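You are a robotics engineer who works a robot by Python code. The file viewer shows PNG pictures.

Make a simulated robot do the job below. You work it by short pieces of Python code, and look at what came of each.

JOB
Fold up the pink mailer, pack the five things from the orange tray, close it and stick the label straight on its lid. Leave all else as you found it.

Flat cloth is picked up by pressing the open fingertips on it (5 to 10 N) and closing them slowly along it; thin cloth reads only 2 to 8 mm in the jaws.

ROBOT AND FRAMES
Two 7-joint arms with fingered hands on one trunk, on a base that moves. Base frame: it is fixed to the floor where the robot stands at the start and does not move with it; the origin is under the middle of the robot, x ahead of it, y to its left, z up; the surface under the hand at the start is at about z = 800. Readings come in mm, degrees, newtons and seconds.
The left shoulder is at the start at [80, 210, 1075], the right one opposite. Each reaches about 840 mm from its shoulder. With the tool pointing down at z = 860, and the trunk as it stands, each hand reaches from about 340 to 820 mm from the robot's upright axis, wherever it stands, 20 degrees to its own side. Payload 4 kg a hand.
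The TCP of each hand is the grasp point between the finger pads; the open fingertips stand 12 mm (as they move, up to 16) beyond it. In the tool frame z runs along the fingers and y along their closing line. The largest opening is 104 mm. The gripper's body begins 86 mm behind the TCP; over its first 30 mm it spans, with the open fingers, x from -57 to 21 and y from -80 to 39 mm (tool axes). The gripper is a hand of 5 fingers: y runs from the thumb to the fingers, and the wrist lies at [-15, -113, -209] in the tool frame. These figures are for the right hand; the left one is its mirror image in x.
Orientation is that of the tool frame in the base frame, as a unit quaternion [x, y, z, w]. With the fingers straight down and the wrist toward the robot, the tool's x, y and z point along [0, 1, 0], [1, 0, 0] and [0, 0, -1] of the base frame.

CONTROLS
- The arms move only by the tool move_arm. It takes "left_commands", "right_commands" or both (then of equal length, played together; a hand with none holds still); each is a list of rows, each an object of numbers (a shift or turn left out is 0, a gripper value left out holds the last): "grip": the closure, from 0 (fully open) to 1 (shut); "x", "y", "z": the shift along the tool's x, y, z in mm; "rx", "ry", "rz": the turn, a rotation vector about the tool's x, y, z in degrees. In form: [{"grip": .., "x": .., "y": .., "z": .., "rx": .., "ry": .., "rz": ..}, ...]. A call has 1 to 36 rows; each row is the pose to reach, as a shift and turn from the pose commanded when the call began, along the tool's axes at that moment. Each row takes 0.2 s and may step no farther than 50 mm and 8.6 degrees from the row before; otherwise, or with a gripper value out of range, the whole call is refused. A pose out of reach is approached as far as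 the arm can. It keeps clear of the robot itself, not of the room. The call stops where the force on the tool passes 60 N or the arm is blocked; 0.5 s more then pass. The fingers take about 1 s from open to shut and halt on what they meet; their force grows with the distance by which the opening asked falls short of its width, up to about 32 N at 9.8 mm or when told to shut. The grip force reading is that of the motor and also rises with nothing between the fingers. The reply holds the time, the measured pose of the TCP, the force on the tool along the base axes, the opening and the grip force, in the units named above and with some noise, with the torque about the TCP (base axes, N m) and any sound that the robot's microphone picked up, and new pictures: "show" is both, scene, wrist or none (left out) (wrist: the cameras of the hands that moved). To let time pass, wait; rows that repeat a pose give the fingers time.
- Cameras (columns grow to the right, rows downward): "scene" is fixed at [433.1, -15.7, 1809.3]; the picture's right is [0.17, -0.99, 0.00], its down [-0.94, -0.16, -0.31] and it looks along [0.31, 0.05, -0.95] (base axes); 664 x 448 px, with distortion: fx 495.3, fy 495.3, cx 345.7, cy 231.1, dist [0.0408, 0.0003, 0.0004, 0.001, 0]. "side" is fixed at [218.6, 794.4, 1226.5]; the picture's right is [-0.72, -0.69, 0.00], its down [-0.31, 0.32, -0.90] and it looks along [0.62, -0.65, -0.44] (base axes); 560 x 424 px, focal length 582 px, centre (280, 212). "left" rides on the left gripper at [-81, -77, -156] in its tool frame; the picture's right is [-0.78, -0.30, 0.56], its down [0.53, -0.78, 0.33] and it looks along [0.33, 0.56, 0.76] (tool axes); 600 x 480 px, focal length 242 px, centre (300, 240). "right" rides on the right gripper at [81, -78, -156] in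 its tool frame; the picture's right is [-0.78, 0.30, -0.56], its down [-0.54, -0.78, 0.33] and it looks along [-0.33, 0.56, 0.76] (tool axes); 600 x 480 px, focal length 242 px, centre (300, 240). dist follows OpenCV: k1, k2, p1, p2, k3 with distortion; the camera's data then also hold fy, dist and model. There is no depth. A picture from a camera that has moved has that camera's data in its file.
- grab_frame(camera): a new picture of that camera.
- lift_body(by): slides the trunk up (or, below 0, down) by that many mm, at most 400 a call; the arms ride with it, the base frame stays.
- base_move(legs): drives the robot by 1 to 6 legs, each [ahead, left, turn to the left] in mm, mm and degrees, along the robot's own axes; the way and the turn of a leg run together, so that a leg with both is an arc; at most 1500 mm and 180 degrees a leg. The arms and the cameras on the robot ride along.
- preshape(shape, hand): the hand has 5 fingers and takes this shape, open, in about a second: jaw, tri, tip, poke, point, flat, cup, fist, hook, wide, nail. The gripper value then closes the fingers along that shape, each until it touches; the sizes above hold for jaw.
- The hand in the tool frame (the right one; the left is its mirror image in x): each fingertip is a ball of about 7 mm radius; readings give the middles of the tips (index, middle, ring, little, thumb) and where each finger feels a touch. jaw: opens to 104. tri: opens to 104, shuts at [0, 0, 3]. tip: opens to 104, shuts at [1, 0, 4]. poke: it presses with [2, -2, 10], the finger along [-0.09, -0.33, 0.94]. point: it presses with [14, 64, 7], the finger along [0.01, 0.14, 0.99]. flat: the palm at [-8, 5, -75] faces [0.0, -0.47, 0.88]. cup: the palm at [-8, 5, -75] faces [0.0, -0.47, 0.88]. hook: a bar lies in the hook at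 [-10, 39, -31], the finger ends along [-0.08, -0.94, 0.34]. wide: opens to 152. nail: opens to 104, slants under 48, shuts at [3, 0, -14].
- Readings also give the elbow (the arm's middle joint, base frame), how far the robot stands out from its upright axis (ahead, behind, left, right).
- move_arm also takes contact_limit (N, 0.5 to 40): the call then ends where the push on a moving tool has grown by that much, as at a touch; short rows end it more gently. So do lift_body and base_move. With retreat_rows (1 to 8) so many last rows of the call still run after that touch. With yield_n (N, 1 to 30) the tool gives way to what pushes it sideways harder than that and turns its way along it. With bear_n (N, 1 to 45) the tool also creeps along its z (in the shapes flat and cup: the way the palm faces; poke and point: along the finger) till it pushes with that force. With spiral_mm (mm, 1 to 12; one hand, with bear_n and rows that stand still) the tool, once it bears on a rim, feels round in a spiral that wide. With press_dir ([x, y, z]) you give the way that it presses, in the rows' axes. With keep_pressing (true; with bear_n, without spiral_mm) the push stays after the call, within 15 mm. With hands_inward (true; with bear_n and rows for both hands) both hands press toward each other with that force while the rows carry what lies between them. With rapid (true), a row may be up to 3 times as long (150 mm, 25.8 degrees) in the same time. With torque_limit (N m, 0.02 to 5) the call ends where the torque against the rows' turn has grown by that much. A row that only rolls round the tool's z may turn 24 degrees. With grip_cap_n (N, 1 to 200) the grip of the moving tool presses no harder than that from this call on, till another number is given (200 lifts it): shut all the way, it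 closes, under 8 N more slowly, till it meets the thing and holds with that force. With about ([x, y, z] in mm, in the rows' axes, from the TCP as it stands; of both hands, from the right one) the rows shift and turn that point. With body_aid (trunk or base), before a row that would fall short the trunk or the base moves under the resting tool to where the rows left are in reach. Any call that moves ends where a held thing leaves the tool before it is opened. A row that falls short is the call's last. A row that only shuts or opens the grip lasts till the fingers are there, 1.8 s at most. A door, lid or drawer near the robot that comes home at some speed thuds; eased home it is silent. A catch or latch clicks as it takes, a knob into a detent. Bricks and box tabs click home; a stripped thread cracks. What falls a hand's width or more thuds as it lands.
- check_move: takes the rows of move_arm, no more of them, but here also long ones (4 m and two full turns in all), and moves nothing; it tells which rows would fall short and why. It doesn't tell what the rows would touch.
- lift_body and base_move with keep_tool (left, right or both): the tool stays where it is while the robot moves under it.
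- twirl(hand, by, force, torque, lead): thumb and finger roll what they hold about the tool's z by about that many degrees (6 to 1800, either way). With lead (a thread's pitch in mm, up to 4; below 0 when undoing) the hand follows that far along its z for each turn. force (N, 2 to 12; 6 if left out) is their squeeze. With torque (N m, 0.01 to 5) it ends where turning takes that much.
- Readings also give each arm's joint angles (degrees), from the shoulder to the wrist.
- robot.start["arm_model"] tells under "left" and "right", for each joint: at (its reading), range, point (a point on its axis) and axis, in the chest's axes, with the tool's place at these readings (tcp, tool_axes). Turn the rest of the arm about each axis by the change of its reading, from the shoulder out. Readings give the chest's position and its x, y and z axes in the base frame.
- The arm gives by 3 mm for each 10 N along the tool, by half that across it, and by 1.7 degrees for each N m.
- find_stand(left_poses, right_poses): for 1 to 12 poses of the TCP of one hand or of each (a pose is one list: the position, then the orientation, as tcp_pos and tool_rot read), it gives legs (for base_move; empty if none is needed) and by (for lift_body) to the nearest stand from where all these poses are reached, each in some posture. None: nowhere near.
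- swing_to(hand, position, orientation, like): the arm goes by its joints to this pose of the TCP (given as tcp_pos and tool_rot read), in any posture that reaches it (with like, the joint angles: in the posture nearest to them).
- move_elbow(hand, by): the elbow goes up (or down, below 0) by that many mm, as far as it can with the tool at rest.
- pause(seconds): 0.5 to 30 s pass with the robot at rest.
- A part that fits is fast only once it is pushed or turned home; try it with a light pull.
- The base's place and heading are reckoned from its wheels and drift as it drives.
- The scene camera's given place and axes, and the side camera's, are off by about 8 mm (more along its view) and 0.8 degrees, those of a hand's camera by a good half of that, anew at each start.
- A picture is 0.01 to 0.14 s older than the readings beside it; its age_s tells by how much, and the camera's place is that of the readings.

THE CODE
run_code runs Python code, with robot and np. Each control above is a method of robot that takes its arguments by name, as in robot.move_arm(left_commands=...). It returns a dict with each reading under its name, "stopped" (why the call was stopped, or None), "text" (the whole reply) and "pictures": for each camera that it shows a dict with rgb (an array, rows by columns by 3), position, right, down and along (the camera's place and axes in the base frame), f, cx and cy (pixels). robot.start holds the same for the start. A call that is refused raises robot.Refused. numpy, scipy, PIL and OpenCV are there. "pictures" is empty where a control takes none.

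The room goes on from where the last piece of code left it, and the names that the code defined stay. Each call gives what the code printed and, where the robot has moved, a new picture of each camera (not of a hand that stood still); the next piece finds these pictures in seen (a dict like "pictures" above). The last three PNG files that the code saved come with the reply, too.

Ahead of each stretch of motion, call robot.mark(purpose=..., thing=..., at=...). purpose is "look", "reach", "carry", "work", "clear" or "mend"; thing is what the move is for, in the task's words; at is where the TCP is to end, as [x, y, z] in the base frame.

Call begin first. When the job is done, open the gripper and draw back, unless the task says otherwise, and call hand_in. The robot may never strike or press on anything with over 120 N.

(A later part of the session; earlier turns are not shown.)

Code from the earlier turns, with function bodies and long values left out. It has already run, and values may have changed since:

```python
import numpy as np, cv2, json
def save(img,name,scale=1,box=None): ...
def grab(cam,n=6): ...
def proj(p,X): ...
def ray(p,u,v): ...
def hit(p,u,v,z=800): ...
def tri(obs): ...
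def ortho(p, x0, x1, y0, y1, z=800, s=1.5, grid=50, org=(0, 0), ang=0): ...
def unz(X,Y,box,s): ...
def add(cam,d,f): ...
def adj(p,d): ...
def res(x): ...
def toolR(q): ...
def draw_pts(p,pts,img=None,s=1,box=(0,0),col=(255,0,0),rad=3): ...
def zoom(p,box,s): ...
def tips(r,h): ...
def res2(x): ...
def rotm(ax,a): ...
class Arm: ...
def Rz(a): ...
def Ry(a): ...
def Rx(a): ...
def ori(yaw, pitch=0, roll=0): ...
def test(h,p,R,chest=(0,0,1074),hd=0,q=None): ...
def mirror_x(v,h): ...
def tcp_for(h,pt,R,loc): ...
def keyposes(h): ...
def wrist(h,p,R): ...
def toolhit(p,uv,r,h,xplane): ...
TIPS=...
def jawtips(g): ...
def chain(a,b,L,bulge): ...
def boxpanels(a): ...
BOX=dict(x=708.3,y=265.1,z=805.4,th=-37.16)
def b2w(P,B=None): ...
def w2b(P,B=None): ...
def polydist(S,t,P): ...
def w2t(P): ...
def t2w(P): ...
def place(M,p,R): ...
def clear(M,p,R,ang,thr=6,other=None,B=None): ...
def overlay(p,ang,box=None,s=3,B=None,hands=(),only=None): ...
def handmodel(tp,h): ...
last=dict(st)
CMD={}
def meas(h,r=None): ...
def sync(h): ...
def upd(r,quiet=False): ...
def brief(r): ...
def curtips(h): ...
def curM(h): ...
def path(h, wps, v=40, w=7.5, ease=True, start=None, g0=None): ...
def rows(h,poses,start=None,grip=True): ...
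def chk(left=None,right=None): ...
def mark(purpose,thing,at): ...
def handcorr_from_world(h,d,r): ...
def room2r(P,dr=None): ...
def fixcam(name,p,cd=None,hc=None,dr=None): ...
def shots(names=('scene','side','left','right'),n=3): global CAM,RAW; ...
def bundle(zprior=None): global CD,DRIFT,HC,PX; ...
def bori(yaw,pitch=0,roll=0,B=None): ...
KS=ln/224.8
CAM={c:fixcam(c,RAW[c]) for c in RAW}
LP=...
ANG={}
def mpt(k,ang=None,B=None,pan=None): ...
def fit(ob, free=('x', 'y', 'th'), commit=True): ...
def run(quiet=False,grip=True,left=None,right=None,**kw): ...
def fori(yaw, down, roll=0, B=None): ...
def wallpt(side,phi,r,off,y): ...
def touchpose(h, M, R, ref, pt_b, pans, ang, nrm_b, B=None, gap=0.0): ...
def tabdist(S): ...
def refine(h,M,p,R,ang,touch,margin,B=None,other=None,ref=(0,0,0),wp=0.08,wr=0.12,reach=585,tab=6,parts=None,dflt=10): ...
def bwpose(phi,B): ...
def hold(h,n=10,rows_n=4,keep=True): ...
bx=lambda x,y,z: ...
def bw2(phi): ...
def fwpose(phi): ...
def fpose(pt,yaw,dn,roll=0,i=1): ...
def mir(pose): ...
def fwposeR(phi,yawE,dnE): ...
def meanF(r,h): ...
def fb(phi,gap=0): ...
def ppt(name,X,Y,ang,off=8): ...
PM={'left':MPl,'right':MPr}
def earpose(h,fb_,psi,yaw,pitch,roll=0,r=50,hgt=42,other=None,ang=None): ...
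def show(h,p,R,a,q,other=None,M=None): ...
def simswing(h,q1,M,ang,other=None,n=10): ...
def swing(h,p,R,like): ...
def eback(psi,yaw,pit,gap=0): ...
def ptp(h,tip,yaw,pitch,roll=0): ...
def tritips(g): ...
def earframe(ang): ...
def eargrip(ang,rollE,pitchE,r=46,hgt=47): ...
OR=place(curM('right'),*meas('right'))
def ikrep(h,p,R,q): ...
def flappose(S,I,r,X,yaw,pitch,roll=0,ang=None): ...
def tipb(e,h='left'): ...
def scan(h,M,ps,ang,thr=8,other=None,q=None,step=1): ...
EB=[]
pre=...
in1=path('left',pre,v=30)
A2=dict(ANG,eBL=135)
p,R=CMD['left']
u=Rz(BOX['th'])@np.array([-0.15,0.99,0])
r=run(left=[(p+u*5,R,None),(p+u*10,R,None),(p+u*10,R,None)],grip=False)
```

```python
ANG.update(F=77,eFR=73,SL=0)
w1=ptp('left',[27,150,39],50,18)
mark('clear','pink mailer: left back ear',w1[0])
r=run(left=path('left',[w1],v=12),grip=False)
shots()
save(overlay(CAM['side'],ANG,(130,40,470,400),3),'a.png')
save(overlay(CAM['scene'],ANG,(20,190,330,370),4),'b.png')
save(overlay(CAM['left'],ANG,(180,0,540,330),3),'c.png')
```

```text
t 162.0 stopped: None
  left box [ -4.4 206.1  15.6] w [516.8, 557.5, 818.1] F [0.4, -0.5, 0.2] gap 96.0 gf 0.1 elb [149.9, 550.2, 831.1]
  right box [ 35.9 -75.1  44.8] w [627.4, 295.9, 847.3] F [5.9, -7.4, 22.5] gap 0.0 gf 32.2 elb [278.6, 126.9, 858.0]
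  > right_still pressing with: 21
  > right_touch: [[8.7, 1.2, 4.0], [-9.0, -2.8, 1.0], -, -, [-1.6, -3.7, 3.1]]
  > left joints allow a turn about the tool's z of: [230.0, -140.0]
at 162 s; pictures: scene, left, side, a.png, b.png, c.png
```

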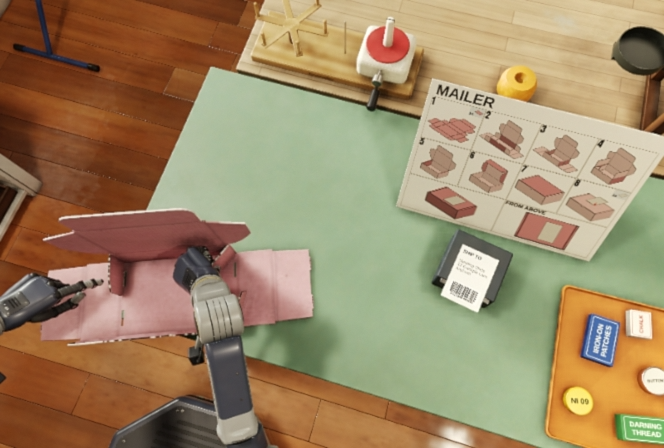

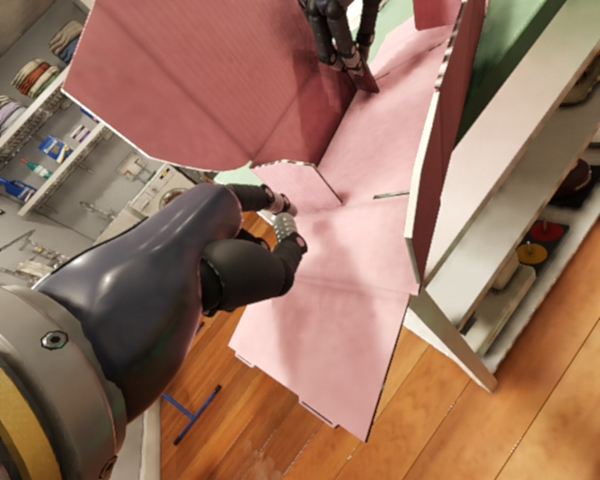

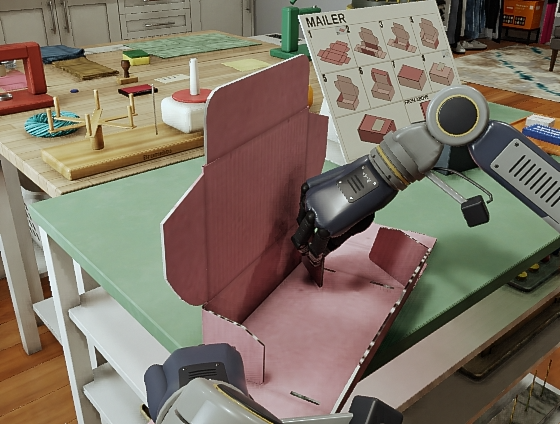

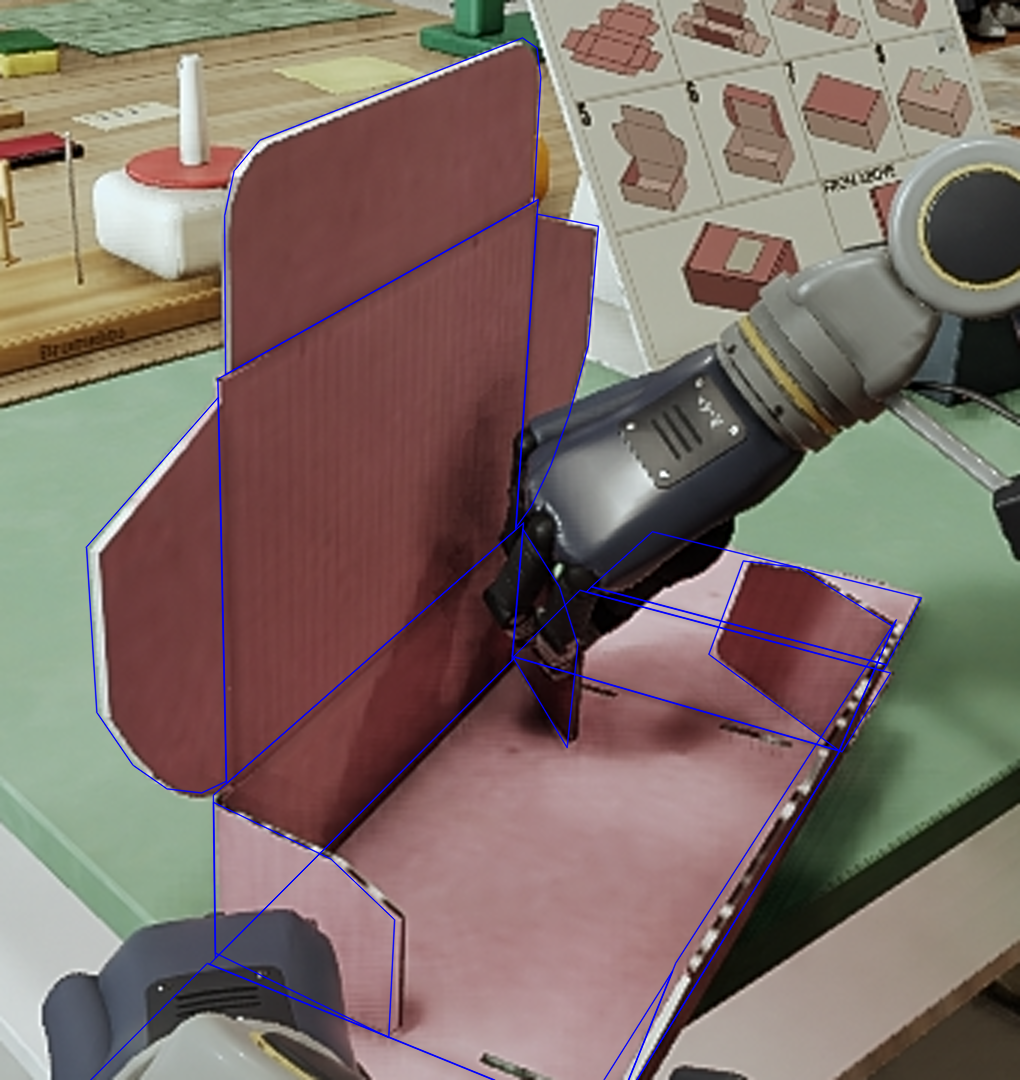

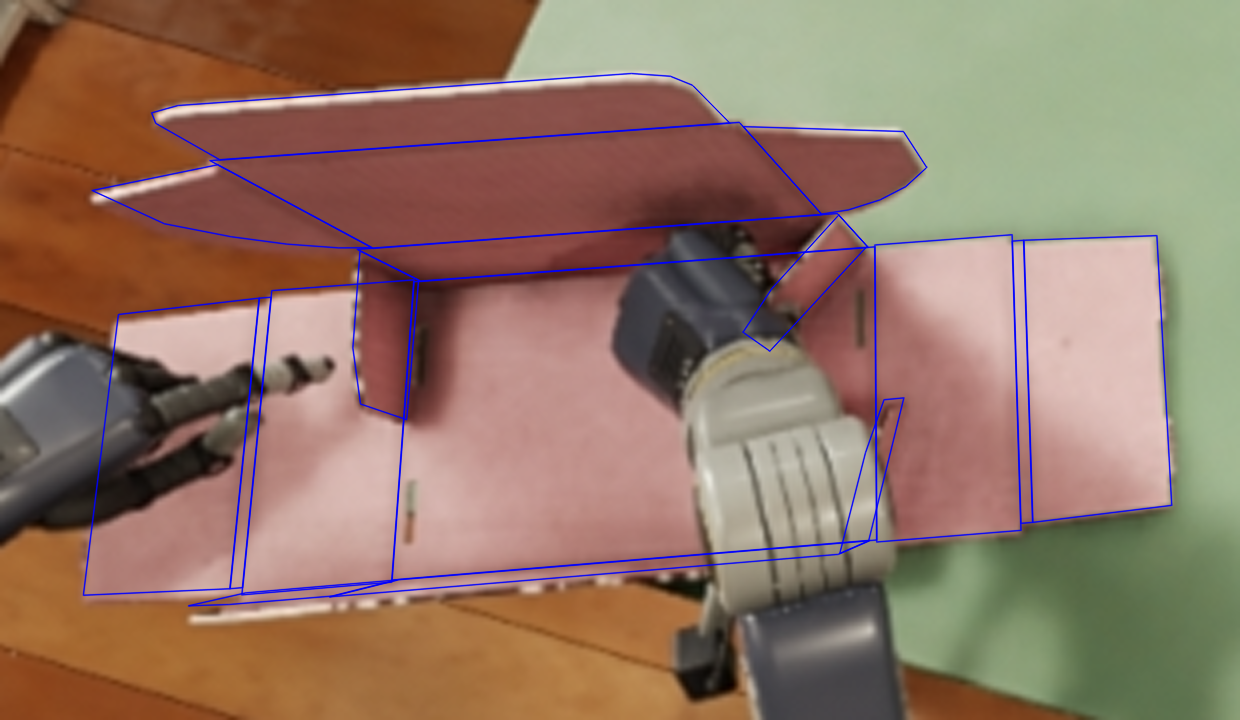

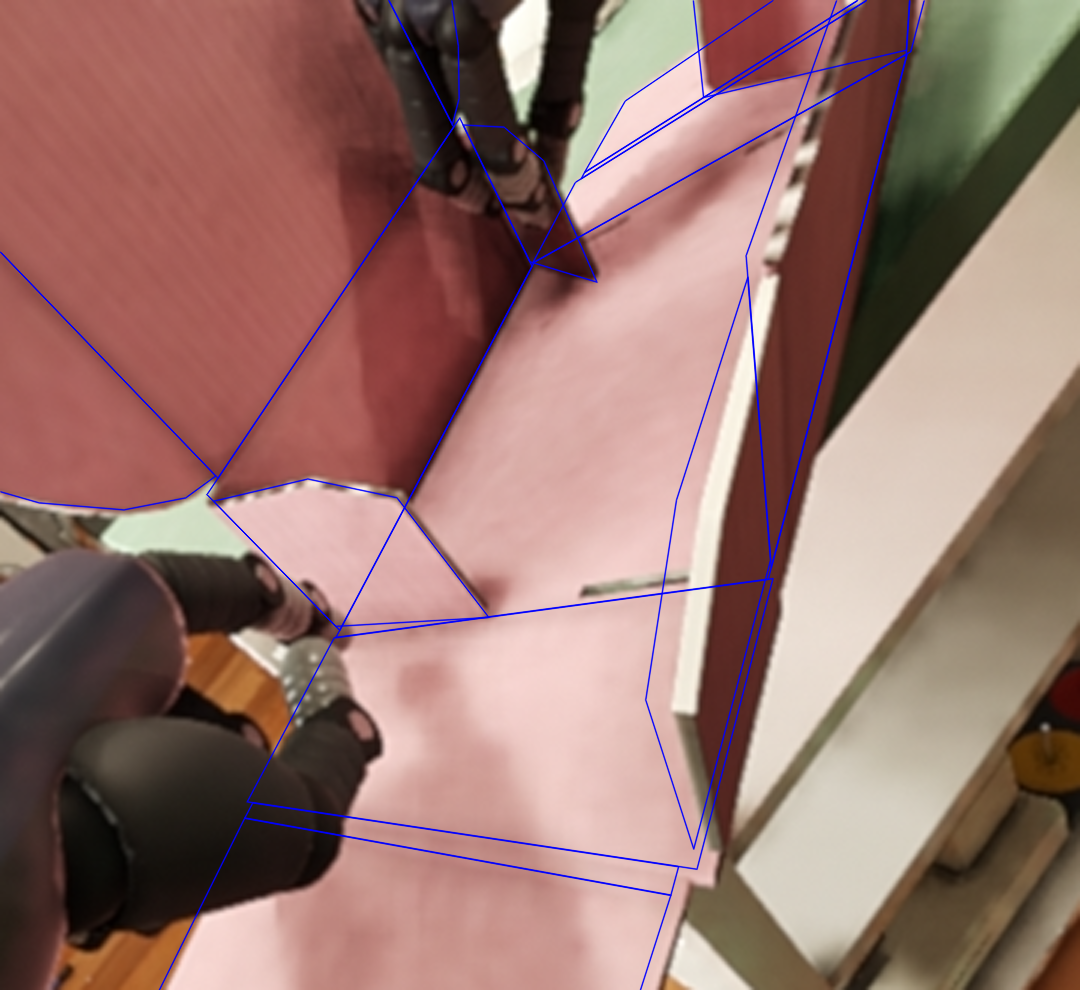

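```python
fit([('scene',(20,190,330,370),4,{'sLF':(410,511),'sRB':(861,318),'iRB':(1154,239),'iRF':(1168,507),'oRB':(1008,238),'oRF':(1021,533),'oLB':(268,296),'eLB0':(405,419),'eLF':(190,620)}),
     ('side',(130,40,470,400),3,{'sRF':(756,735),'iRF':(922,597),'eLB0':(403,1030),'eLB':(403,916),'eLB2':(330,854)}),
     ('left',(180,0,540,330),3,{'eLB0':(487,613),'eLB':(407,494),'eLB2':(312,481),'oLF':(715,886),'eLF':(685,714),'nL':(768,272)})],free=('x','y','th','eBL','F','eFL'))
OR=place(curM('right'),*meas('right'))
def frontplan(y0,y1,pit):
    EF=[]
    for psi,f_,r_ in [(0,0,54),(30,.2,52),(60,.4,52),(90,.6,52),(115,.8,52),(134,1,52)]:
        p,R,x,a=earpose('left','F',psi,y0+(y1-y0)*f_,pit-6*f_,r=r_,hgt=40,other=OR); EF.append((p,R))
    x0=tipb(EF[0])[0]
    bk=[ptp('left',[-5,185,44],(50+y0)/2,pit),ptp('left',[-60,211,44],y0,pit),ptp('left',[x0-13,210,42],y0,pit),ptp('left',[x0-14,180,39],y0,pit)]
    return bk,EF
for y0,y1,pit in [(50,68,22),(62,70,20),(72,75,20)]:
    bk,EF=frontplan(y0,y1,pit)
    in2=path('left',bk,v=32); sw2=path('left',EF,v=17,start=bk[-1])
    print(y0,y1,pit); chk(left=in2+sw2)
    q=scan('left',PM['left'],in2,ANG,8,OR,None,3); q=scan('left',PM['left'],sw2,dict(ANG,eFL=150),6,OR,q,4)
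```

```text
{'x': 570.7, 'y': 361.7, 'th': 14.9, 'eBL': 91.1, 'F': 91.1, 'eFL': -13.3} res {'sc:eLF': (-1.8, -0.3), 'si:eLB0': (-2.2, 1.8), 'si:eLB2': (2.1, 2.5), 'le:eLB0': (2.5, -0.6), 'le:oLF': (-2.4, -0.7), 'le:eLF': (-0.1, -6.2), 'le:nL': (-0.3, -88.8)}
50 68 22
check: every row is in reach
left fingertips at the last pose, as now bent (base frame): [[514.0, 440.0, 839.0], [483.0, 520.0, 875.0], [493.0, 533.0, 879.0], [502.0, 541.0, 883.0], [489.0, 468.0, 856.0]]
0 [-11, 216, 16] [54, -9, -22, 124, 44, -85, -54]  
3 [-84, 265, 17] [22, -26, 25, 132, 66, -84, -65]  
5 [-128, 251, 13] [19, -42, 25, 136, 71, -73, -71]  eFL-ff3:-1
6 [-129, 236, 12] [20, -43, 20, 137, 68, -70, -70]  eFL-ff3:-1
0 [-122, 233, 13] [19, -42, 19, 137, 66, -70, -68]  
4 [-63, 215, 15] [-10, -22, 35, 129, 58, -75, -52]  
8 [-42, 160, 19] [-39, -8, 53, 123, 49, -84, -47]  
62 70 20
check: every row is in reach
left fingertips at the last pose, as now bent (base frame): [[514.0, 440.0, 839.0], [487.0, 520.0, 878.0], [497.0, 532.0, 882.0], [506.0, 540.0, 887.0], [490.0, 469.0, 858.0]]
0 [-9, 217, 17] [55, -7, -23, 123, 45, -87, -54]  
3 [-74, 271, 19] [24, -11, 26, 125, 65, -103, -68]  
5 [-117, 257, 15] [-8, -35, 45, 131, 76, -79, -65]  eFL-ff3:-1
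6 [-117, 242, 14] [-9, -36, 42, 132, 74, -75, -63]  eFL-ff3:-1
0 [-110, 239, 15] [-12, -35, 43, 132, 73, -74, -61]  
4 [-53, 218, 18] [-48, -26, 67, 124, 67, -75, -49]  
8 [-39, 160, 21] [-78, -22, 83, 122, 57, -76, -38]  
72 75 20
check: every row is in reach
left fingertips at the last pose, as now bent (base frame): [[514.0, 440.0, 839.0], [495.0, 522.0, 878.0], [506.0, 534.0, 882.0], [515.0, 541.0, 887.0], [493.0, 471.0, 858.0]]
0 [-7, 217, 17] [55, -6, -23, 122, 46, -88, -54]  
3 [-65, 275, 19] [44, -1, 7, 118, 64, -114, -72]  
5 [-106, 258, 15] [-15, -22, 55, 125, 76, -95, -68]  eFL-ff3:-2
6 [-106, 244, 14] [-29, -32, 58, 126, 80, -81, -64]  eFL-ff3:-1
0 [-99, 241, 15] [-34, -34, 60, 126, 81, -78, -63]  
4 [-43, 218, 18] [-65, -31, 81, 118, 76, -76, -52]  
8 [-33, 161, 21] [-87, -31, 88, 118, 66, -72, -39]
at 162 s; pictures: scene, side
```

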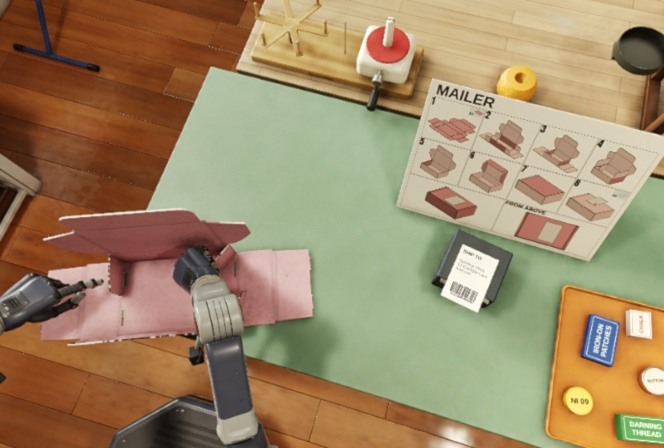

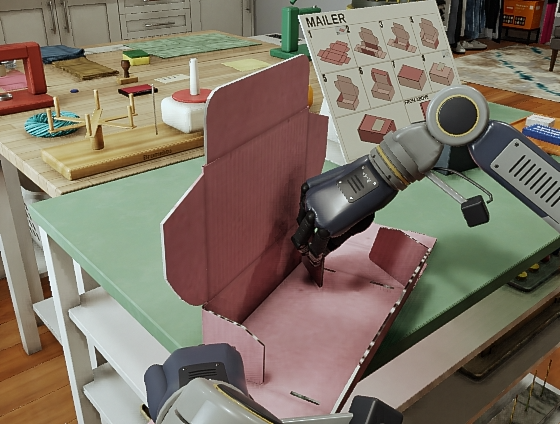

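```python
ANG.update(F=77,eFL=0)
fit([('scene',(20,190,330,370),4,{'sLF':(410,511),'sRB':(861,318),'iRB':(1154,239),'iRF':(1168,507),'oRB':(1008,238),'oRF':(1021,533),'oLB':(268,296),'eLB0':(405,419),'eLF':(190,620)}),
     ('side',(130,40,470,400),3,{'sRF':(756,735),'iRF':(922,597),'eLB0':(403,1030),'eLB':(403,916),'eLB2':(330,854)}),
     ('left',(180,0,540,330),3,{'eLB0':(487,613),'eLB':(407,494),'eLB2':(312,481),'oLF':(715,886),'eLF':(678,714),'fL':(764,272)})],free=('x','y','th','eBL','F','eFL'))
save(overlay(CAM['left'],ANG,(180,0,540,480),2.4),'c.png')
bk,EF=frontplan(62,70,20)
in2=path('left',bk,v=32); sw2=path('left',EF,v=17,start=bk[-1])
chk(left=in2+sw2)
q=scan('left',PM['left'],in2,ANG,8,OR,None,3); q=scan('left',PM['left'],sw2,dict(ANG,eFL=150),6,OR,q,4)
print([np.round(tipb(e)) for e in EF])
```

```text
{'x': 571.0, 'y': 361.1, 'th': 14.9, 'eBL': 90.6, 'F': 76.5, 'eFL': -1.6} res {'sc:eLF': (-1.8, -0.8), 'si:eLB0': (-2.3, 1.7), 'si:eLB2': (2.1, 2.3), 'le:eLB0': (2.3, -0.6), 'le:oLF': (-2.6, -1.6), 'le:fL': (-0.2, -5.6)}
check: every row is in reach
left fingertips at the last pose, as now bent (base frame): [[503.0, 437.0, 849.0], [476.0, 517.0, 888.0], [486.0, 529.0, 892.0], [495.0, 537.0, 897.0], [479.0, 465.0, 868.0]]
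0 [-9, 218, 17] [55, -7, -23, 123, 45, -87, -54]  
3 [-80, 273, 19] [22, -12, 29, 126, 66, -103, -68]  
6 [-127, 242, 14] [-6, -38, 39, 134, 74, -75, -65]  
0 [-120, 239, 13] [-8, -36, 40, 133, 73, -75, -63]  
4 [-64, 218, 26] [-45, -27, 65, 127, 67, -76, -48]  
8 [-51, 161, 32] [-76, -22, 81, 125, 56, -77, -35]  
[array([-96., 173.,  38.]), array([-69., 168.,  44.]), array([-47., 152.,  49.]), array([-36., 126.,  52.]), array([-37., 103.,  52.]), array([-45.,  87.,  50.])]
at 162 s; pictures: scene, side, c.png
```

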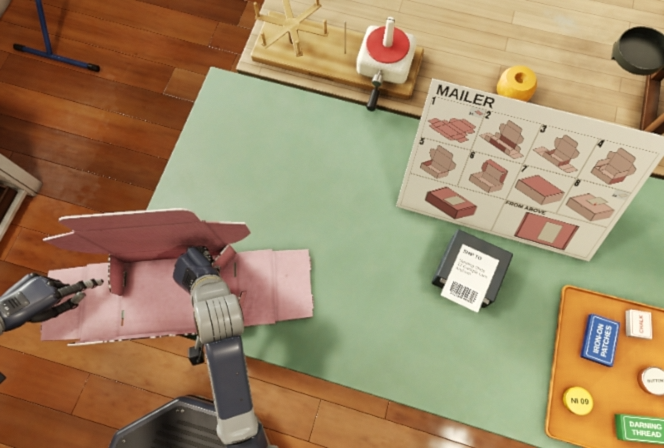

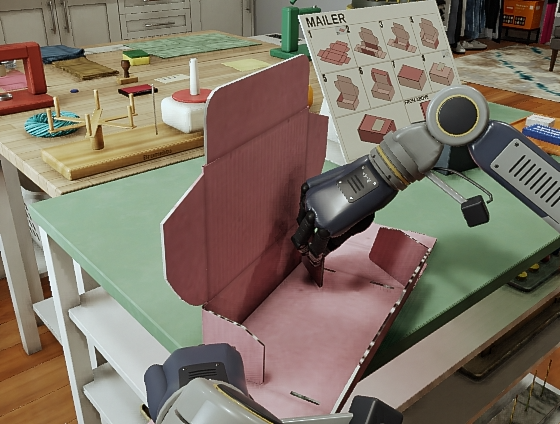

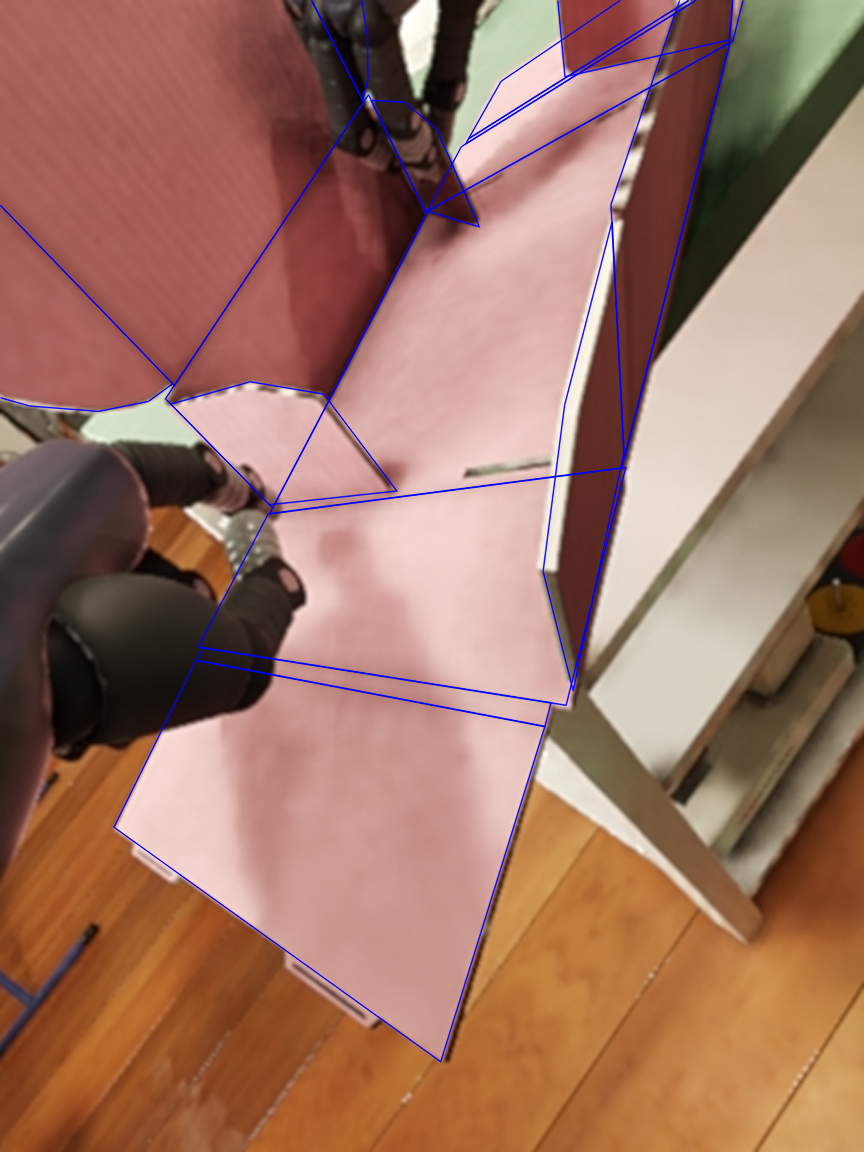

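```python
mark('reach','pink mailer: left front ear',bk[-1][0])
r=run(left=in2,grip=False,quiet=True); print(r['left_force'],r.get('left_touch'),tipb(meas('left')),r['left_joint angles'])
if not r['bad'] and np.linalg.norm(r['left_force'])<2.5:
    mark('work','pink mailer: fold the left front ear in',EF[-1][0])
    sw2=path('left',EF,v=17); k=len(sw2)*11//20
    r=run(left=sw2[:k],grip=False,quiet=True); print(r['left_force'],tipb(meas('left')))
    if not r['bad']: r=run(left=sw2[k:],grip=False,contact_limit=5)
shots()
A2=dict(ANG,eFL=134)
save(overlay(CAM['scene'],A2,(20,190,330,370),4),'b.png')
save(overlay(CAM['right'],A2,None,1.5),'a.png')
save(overlay(CAM['left'],A2,None,1.5),'c.png')
```

```text
[-0.3, 0.3, -0.5] None [-109.8  179.3   37.3] [61.3, -26.4, -3.7, 134.0, 58.1, -107.5, -79.9]
[-0.9, -0.5, -0.1] [-50.2 153.3  46. ]
t 168.4 stopped: None
  left box [-54.7 151.9  31.1] w [479.1, 493.8, 833.6] F [0.2, -0.1, 0.3] gap 0.0 gf 0.2 elb [168.1, 591.8, 825.3]
  right box [ 37.5 -77.   44.8] w [627.1, 296.3, 847.3] F [5.1, -7.8, 22.2] gap 0.0 gf 31.6 elb [278.6, 126.9, 858.0]
  > left_touch: [[-18.3, 68.6, 4.3], -, -, -, -]
  > right_still pressing with: 21
  > right_touch: [[8.1, 1.3, 4.3], [-9.2, -3.3, 0.9], -, -, [-1.1, -4.5, 2.5]]
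  > left joints allow a turn about the tool's z of: [210.0, -90.0]
at 168 s; pictures: scene, left, side, b.png, a.png, c.png
```

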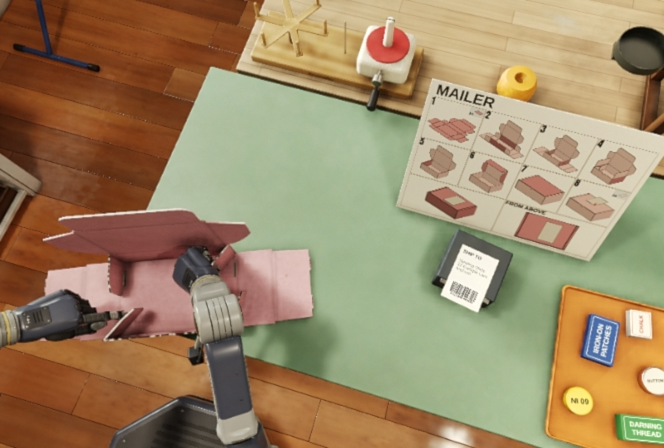

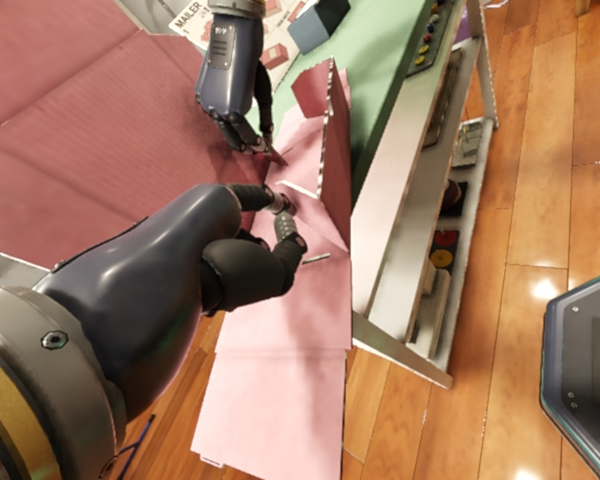

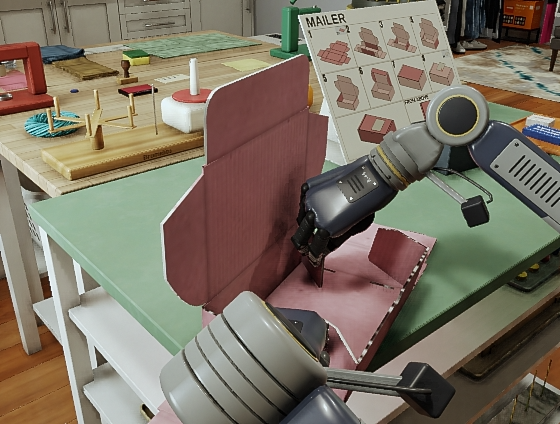

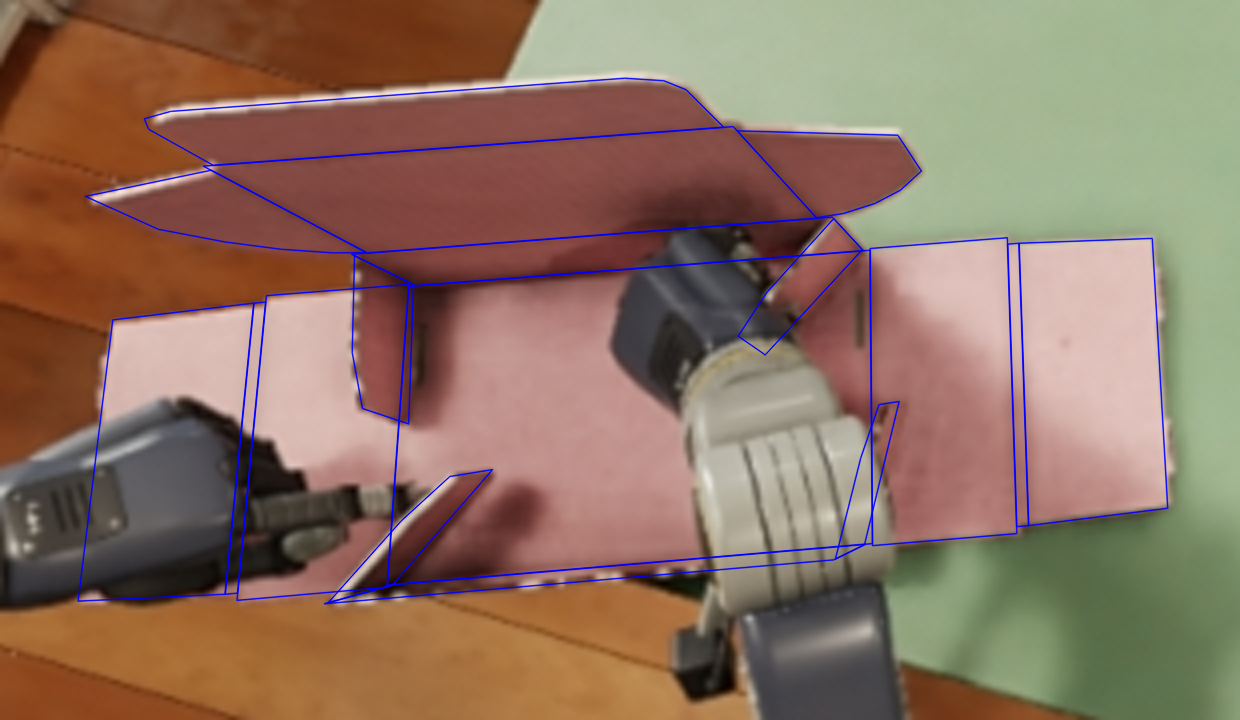

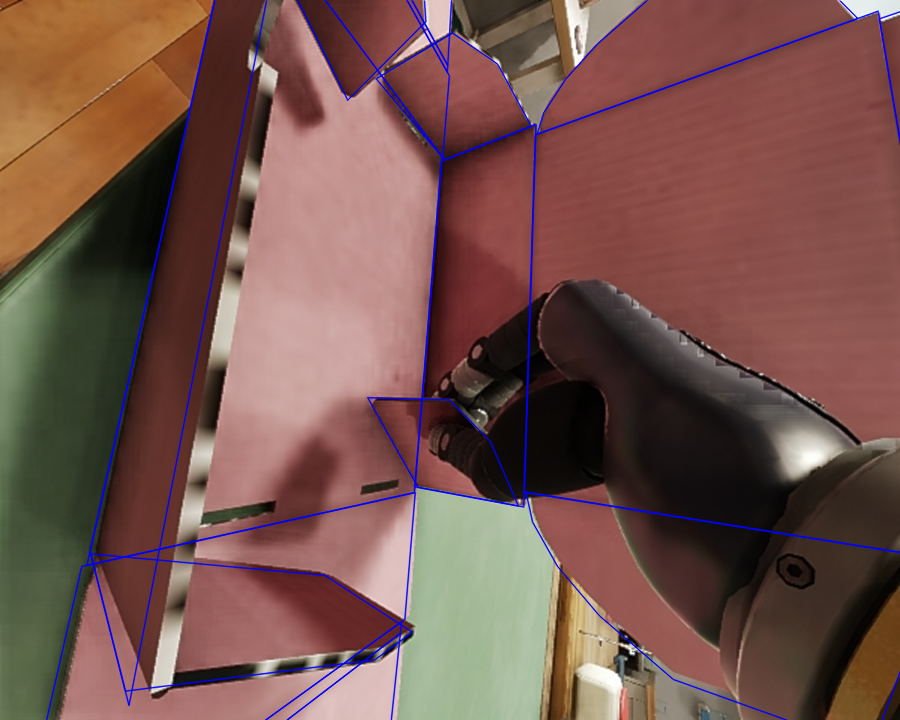

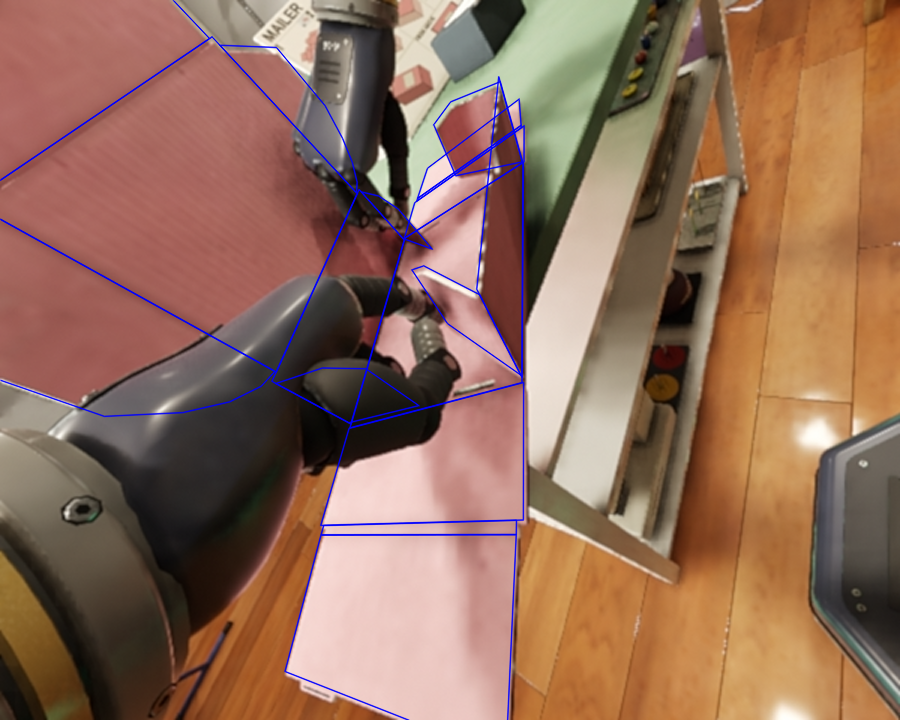

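```python
ANG.update(eFL=73,eBL=91)
def flaptip(S,I,r,X,off=8.6,nm='IL'):
    a=dict(ANG,SL=S,IL=I); pt,n=ppt(nm,X/KS,(197 if nm=='IL' else 119)+r/KS,a,off); return pt,a
def rollplan(y0,p0):
    out=[ptp('left',[-36,150,52],68,20),ptp('left',[-34,230,48],62,34),ptp('left',[-40,292,28],y0+4,p0-14),ptp('left',[-44,298,-6],y0,p0-4),ptp('left',[-38,280,-24],y0,p0),ptp('left',[-20,240,-20],y0,p0)]
    RP=[];AS=[]
    for S,I,yaw,pitch in [(3,2,y0,p0),(20,13,y0+5,p0-1),(40,28,y0+13,p0-4),(57,43,(y0+90)/2+3,p0-7),(70,56,84,p0-10)]:
        pt,a=flaptip(S,I,36,-20); RP.append(ptp('left',pt,yaw,pitch)); AS.append(a)
    return out,RP,AS
for y0,p0 in [(50,66),(60,64)]:
    out,RP,AS=rollplan(y0,p0)
    o=path('left',out,v=40); rp=path('left',RP,v=20,start=out[-1])
    print(y0,p0,len(o),len(rp)); chk(left=o+rp)
    q=scan('left',PM['left'],o,ANG,8,OR,None,3)
    q=scan('left',PM['left'],[e+(None,) for e in RP],lambda i:AS[i],8,OR,q,1)
print([np.round(tipb(e)) for e in RP])
```

```text
50 66 11 11
check: every row is in reach
left fingertips at the last pose, as now bent (base frame): [[518.0, 483.0, 907.0], [509.0, 572.0, 880.0], [521.0, 583.0, 881.0], [531.0, 591.0, 884.0], [501.0, 519.0, 895.0]]
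0 [-52, 172, 30] [42, -3, -21, 125, 48, -96, -53]  eFL-ff2:0
1 [-47, 209, 27] [42, -4, -8, 123, 56, -100, -61]  eFL-ff3:3
3 [-47, 277, 11] [29, -9, 26, 113, 75, -101, -77]  
6 [-52, 332, -26] [-6, -24, 58, 92, 110, -87, -101]  
9 [-34, 286, -84] [11, -15, 38, 70, 116, -91, -122]  IL-ff2:7
10 [-26, 269, -83] [17, -15, 31, 72, 115, -89, -122]  IL-ff1:4
0 [-26, 266, -64] [21, -16, 27, 77, 114, -88, -119]  IL-ff1:-5
1 [-24, 261, -22] [17, -16, 30, 86, 112, -88, -109]  IL-ff3:-0
2 [-21, 236, 22] [8, -14, 36, 95, 107, -87, -97]  IL-ff3:-0
3 [-16, 201, 46] [-2, -6, 41, 97, 100, -92, -88]  IL-ff3:0
4 [-10, 169, 52] [2, 5, 35, 93, 92, -101, -83]  IL-ff3:0
60 64 11 11
check: every row is in reach
left fingertips at the last pose, as now bent (base frame): [[518.0, 483.0, 907.0], [509.0, 573.0, 884.0], [521.0, 584.0, 884.0], [531.0, 592.0, 887.0], [501.0, 520.0, 897.0]]
0 [-52, 171, 30] [42, -2, -21, 125, 48, -96, -53]  eFL-ff2:1
1 [-47, 207, 28] [42, -4, -9, 123, 56, -99, -61]  eFL-ff3:0
3 [-47, 271, 12] [30, -9, 24, 114, 74, -101, -76]  
6 [-46, 335, -29] [-26, -20, 78, 85, 106, -96, -99]  
9 [-29, 287, -83] [-23, -14, 66, 67, 115, -94, -118]  IL-ff2:7
10 [-22, 271, -82] [-19, -13, 61, 68, 114, -92, -118]  IL-ff1:3
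0 [-22, 269, -63] [-14, -14, 56, 73, 114, -91, -115]  IL-ff1:-6
1 [-20, 263, -21] [-22, -14, 63, 81, 113, -91, -105]  IL-ff3:0
2 [-16, 238, 23] [-42, -16, 76, 89, 112, -88, -95]  IL-ff3:-0
3 [-14, 202, 47] [-56, -18, 83, 94, 111, -83, -88]  IL-ff3:0
4 [-10, 171, 53] [-75, -23, 91, 94, 113, -78, -86]  IL-ff3:-0
[array([-20., 238.,  -1.]), array([-20., 231.,  40.]), array([-20., 203.,  82.]), array([-20., 165., 105.]), array([-20., 132., 109.])]
at 168 s; pictures: scene, side
```

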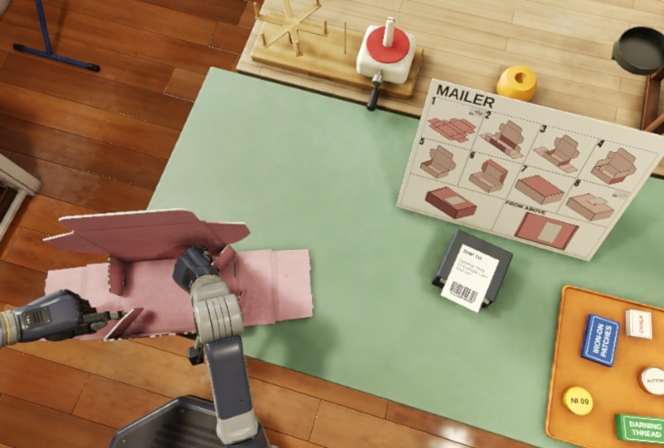

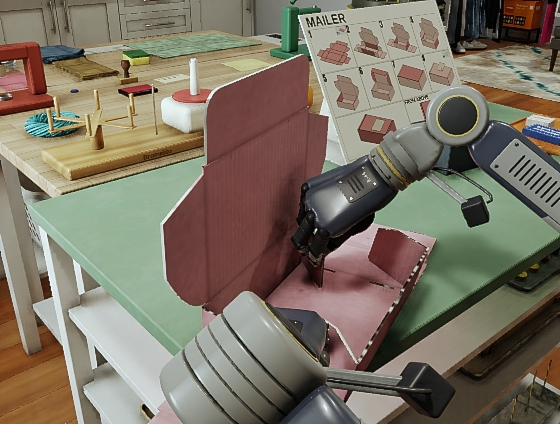

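```python
out,RP,AS=rollplan(56,66)
o=path('left',out,v=38); rp=path('left',RP,v=18,start=out[-1])
mark('reach','pink mailer: left side wall, from below',out[-1][0])
r=run(left=o,grip=False,quiet=True); print(r['left_force'],r.get('left_touch'),tipb(meas('left')),r['left_joint angles'])
if not r['bad'] and np.linalg.norm(r['left_force'])<3:
    mark('work','pink mailer: raise the left side wall',RP[-1][0])
    r=run(left=rp,grip=False)
shots()
A2=AS[-1]
save(overlay(CAM['scene'],A2,(20,190,330,370),4),'b.png')
save(overlay(CAM['right'],A2,None,1.5),'a.png')
save(overlay(CAM['left'],A2,None,1.5),'c.png')
```

```text
[-0.3, -0.3, 0.4] None [-18.9 239.9 -20.6] [64.3, -7.2, -1.5, 68.1, 97.3, -103.2, -117.2]
t 173.9 stopped: None
  left box [-10.4 172.3  53.5] w [516.6, 524.9, 856.0] F [-5.8, 9.2, -1.6] gap 95.7 gf 0.0 elb [187.9, 608.2, 826.8]
  right box [ 36.9 -78.   47.7] w [626.8, 295.2, 850.2] F [6.9, -8.9, 24.6] gap 0.0 gf 31.8 elb [280.8, 124.5, 860.2]
  > left_touch: [[-10.2, 60.8, 8.3], -, -, -, -]
  > right_still pressing with: 21
  > right_touch: [[8.1, 1.0, 4.3], [-9.0, -2.7, 1.3], -, -, [-1.2, -4.7, 2.9]]
  > left joints allow a turn about the tool's z of: [120.0, -210.0]
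at 174 s; pictures: scene, left, side, b.png, a.png, c.png
```

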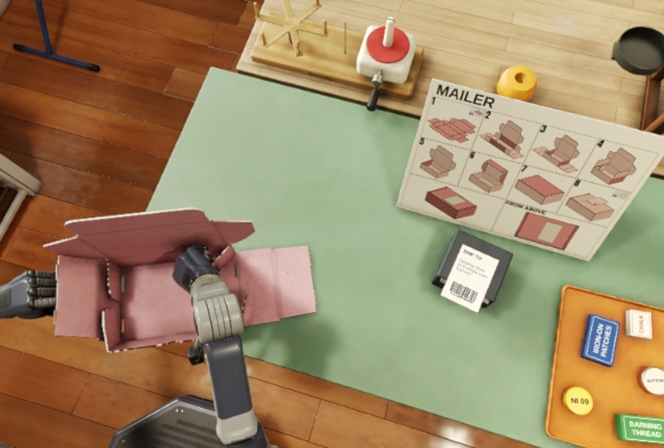

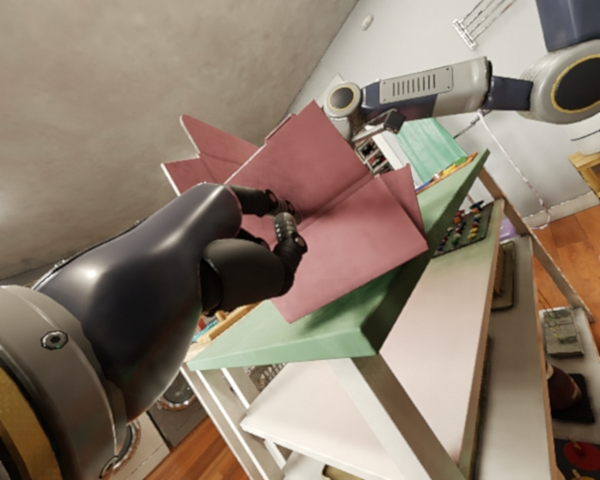

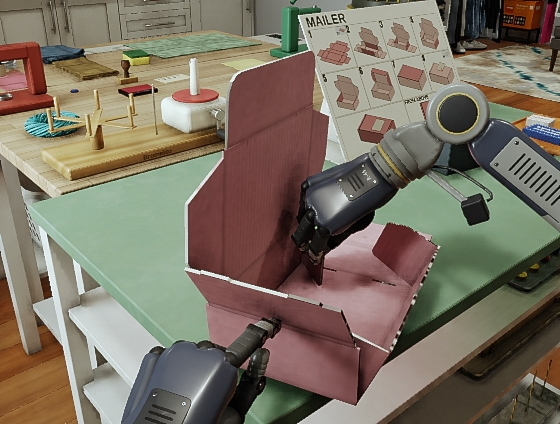

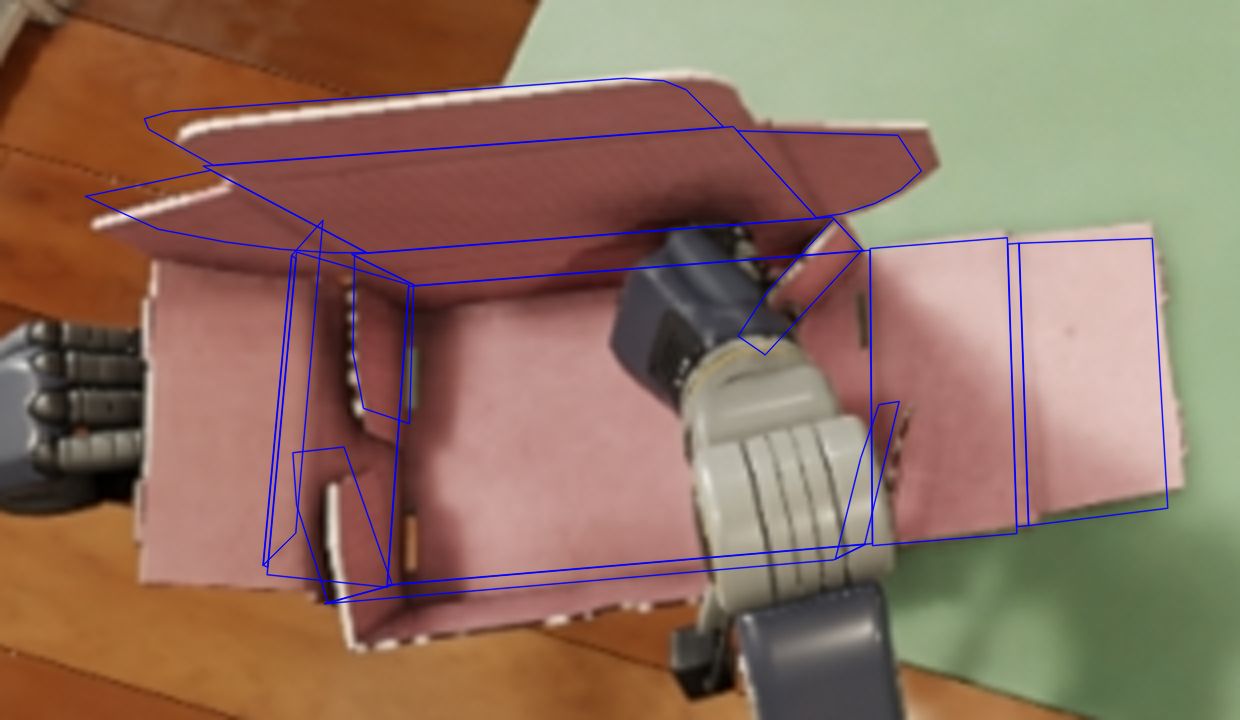

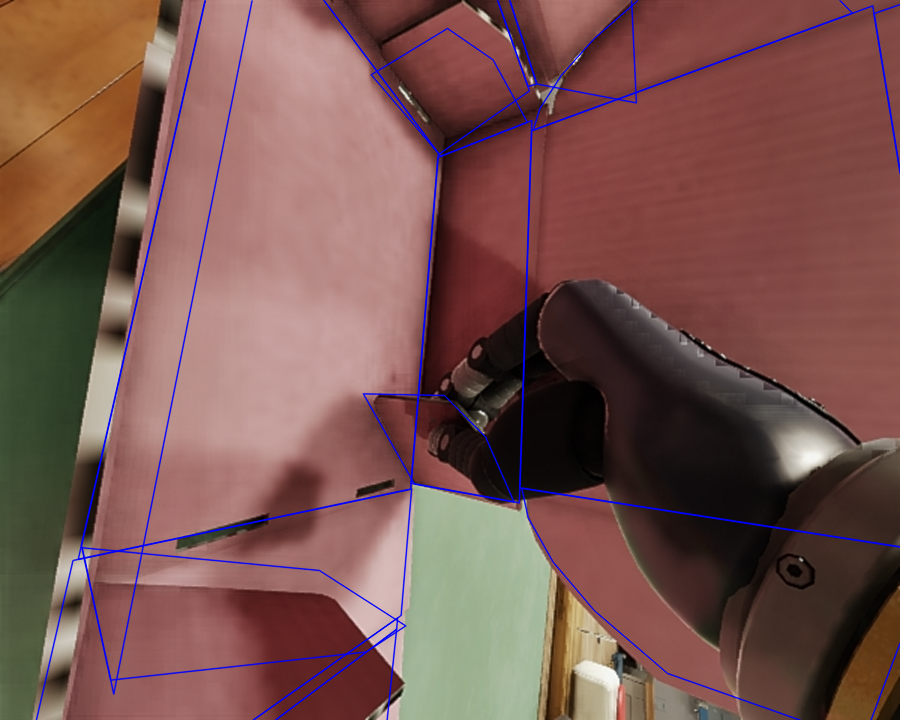

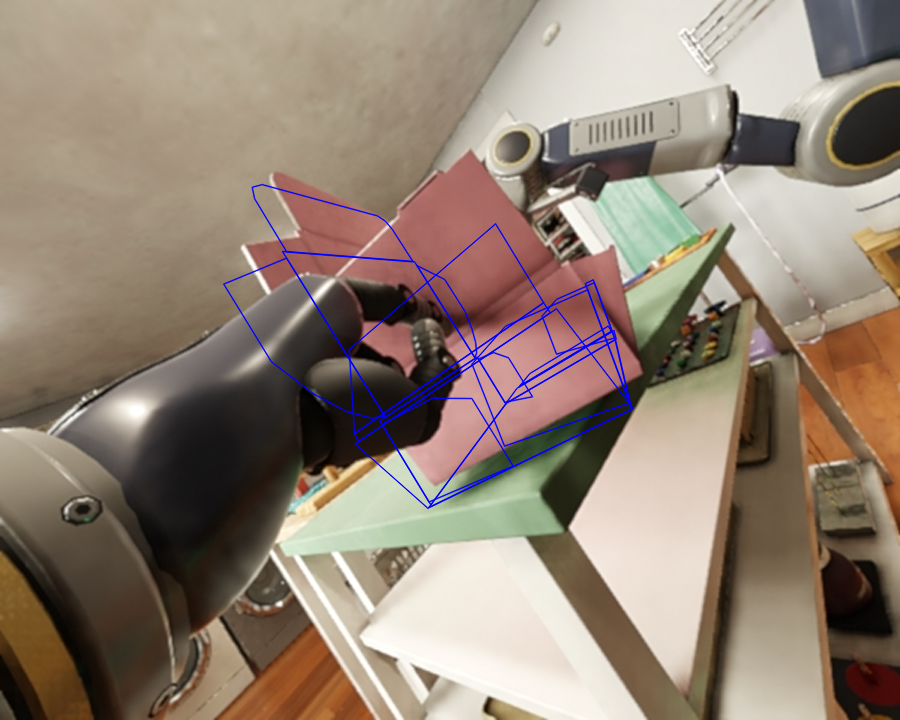

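```python
print(last['right_ft_torque'],last['left_ft_torque'])
w1=ptp('left',[-24,166,103],80,57)
mark('mend','pink mailer: ease the left inner wall off the wing',w1[0])
r=run(left=path('left',[w1],v=10),grip=False)
print(last['right_ft_torque'],tipb(meas('left')))
shots()
save(zoom(CAM['side'],(130,40,470,424),3),'a.png')
save(zoom(CAM['scene'],(20,190,330,370),4),'b.png')
save(zoom(CAM['left'],(140,60,500,380),3),'c.png')
```

```text
[0.07, 0.01, -0.13] [-0.33, -0.26, -0.18]
t 175.4 stopped: None
  left box [-16.2 202.4  45.3] w [503.3, 552.5, 847.8] F [-0.5, 1.5, -2.8] gap 0.0 gf 0.0 elb [182.0, 592.3, 825.7]
  right box [ 35.9 -74.7  44.4] w [624.9, 298.1, 846.9] F [3.3, -4.6, 19.6] gap 0.0 gf 31.6 elb [276.2, 125.9, 859.2]
  > left_touch: [[-14.4, 76.4, 2.0], -, -, -, -]
  > right_still pressing with: 21
  > right_touch: [[9.0, 0.1, 3.2], [-8.8, -3.5, 1.8], -, -, [-1.3, -4.5, 2.9]]
  > left joints allow a turn about the tool's z of: [120.0, -210.0]
[-0.08, 0.02, -0.05] [-23.6 165.3 103.1]
at 175 s; pictures: scene, left, side, a.png, b.png, c.png
```

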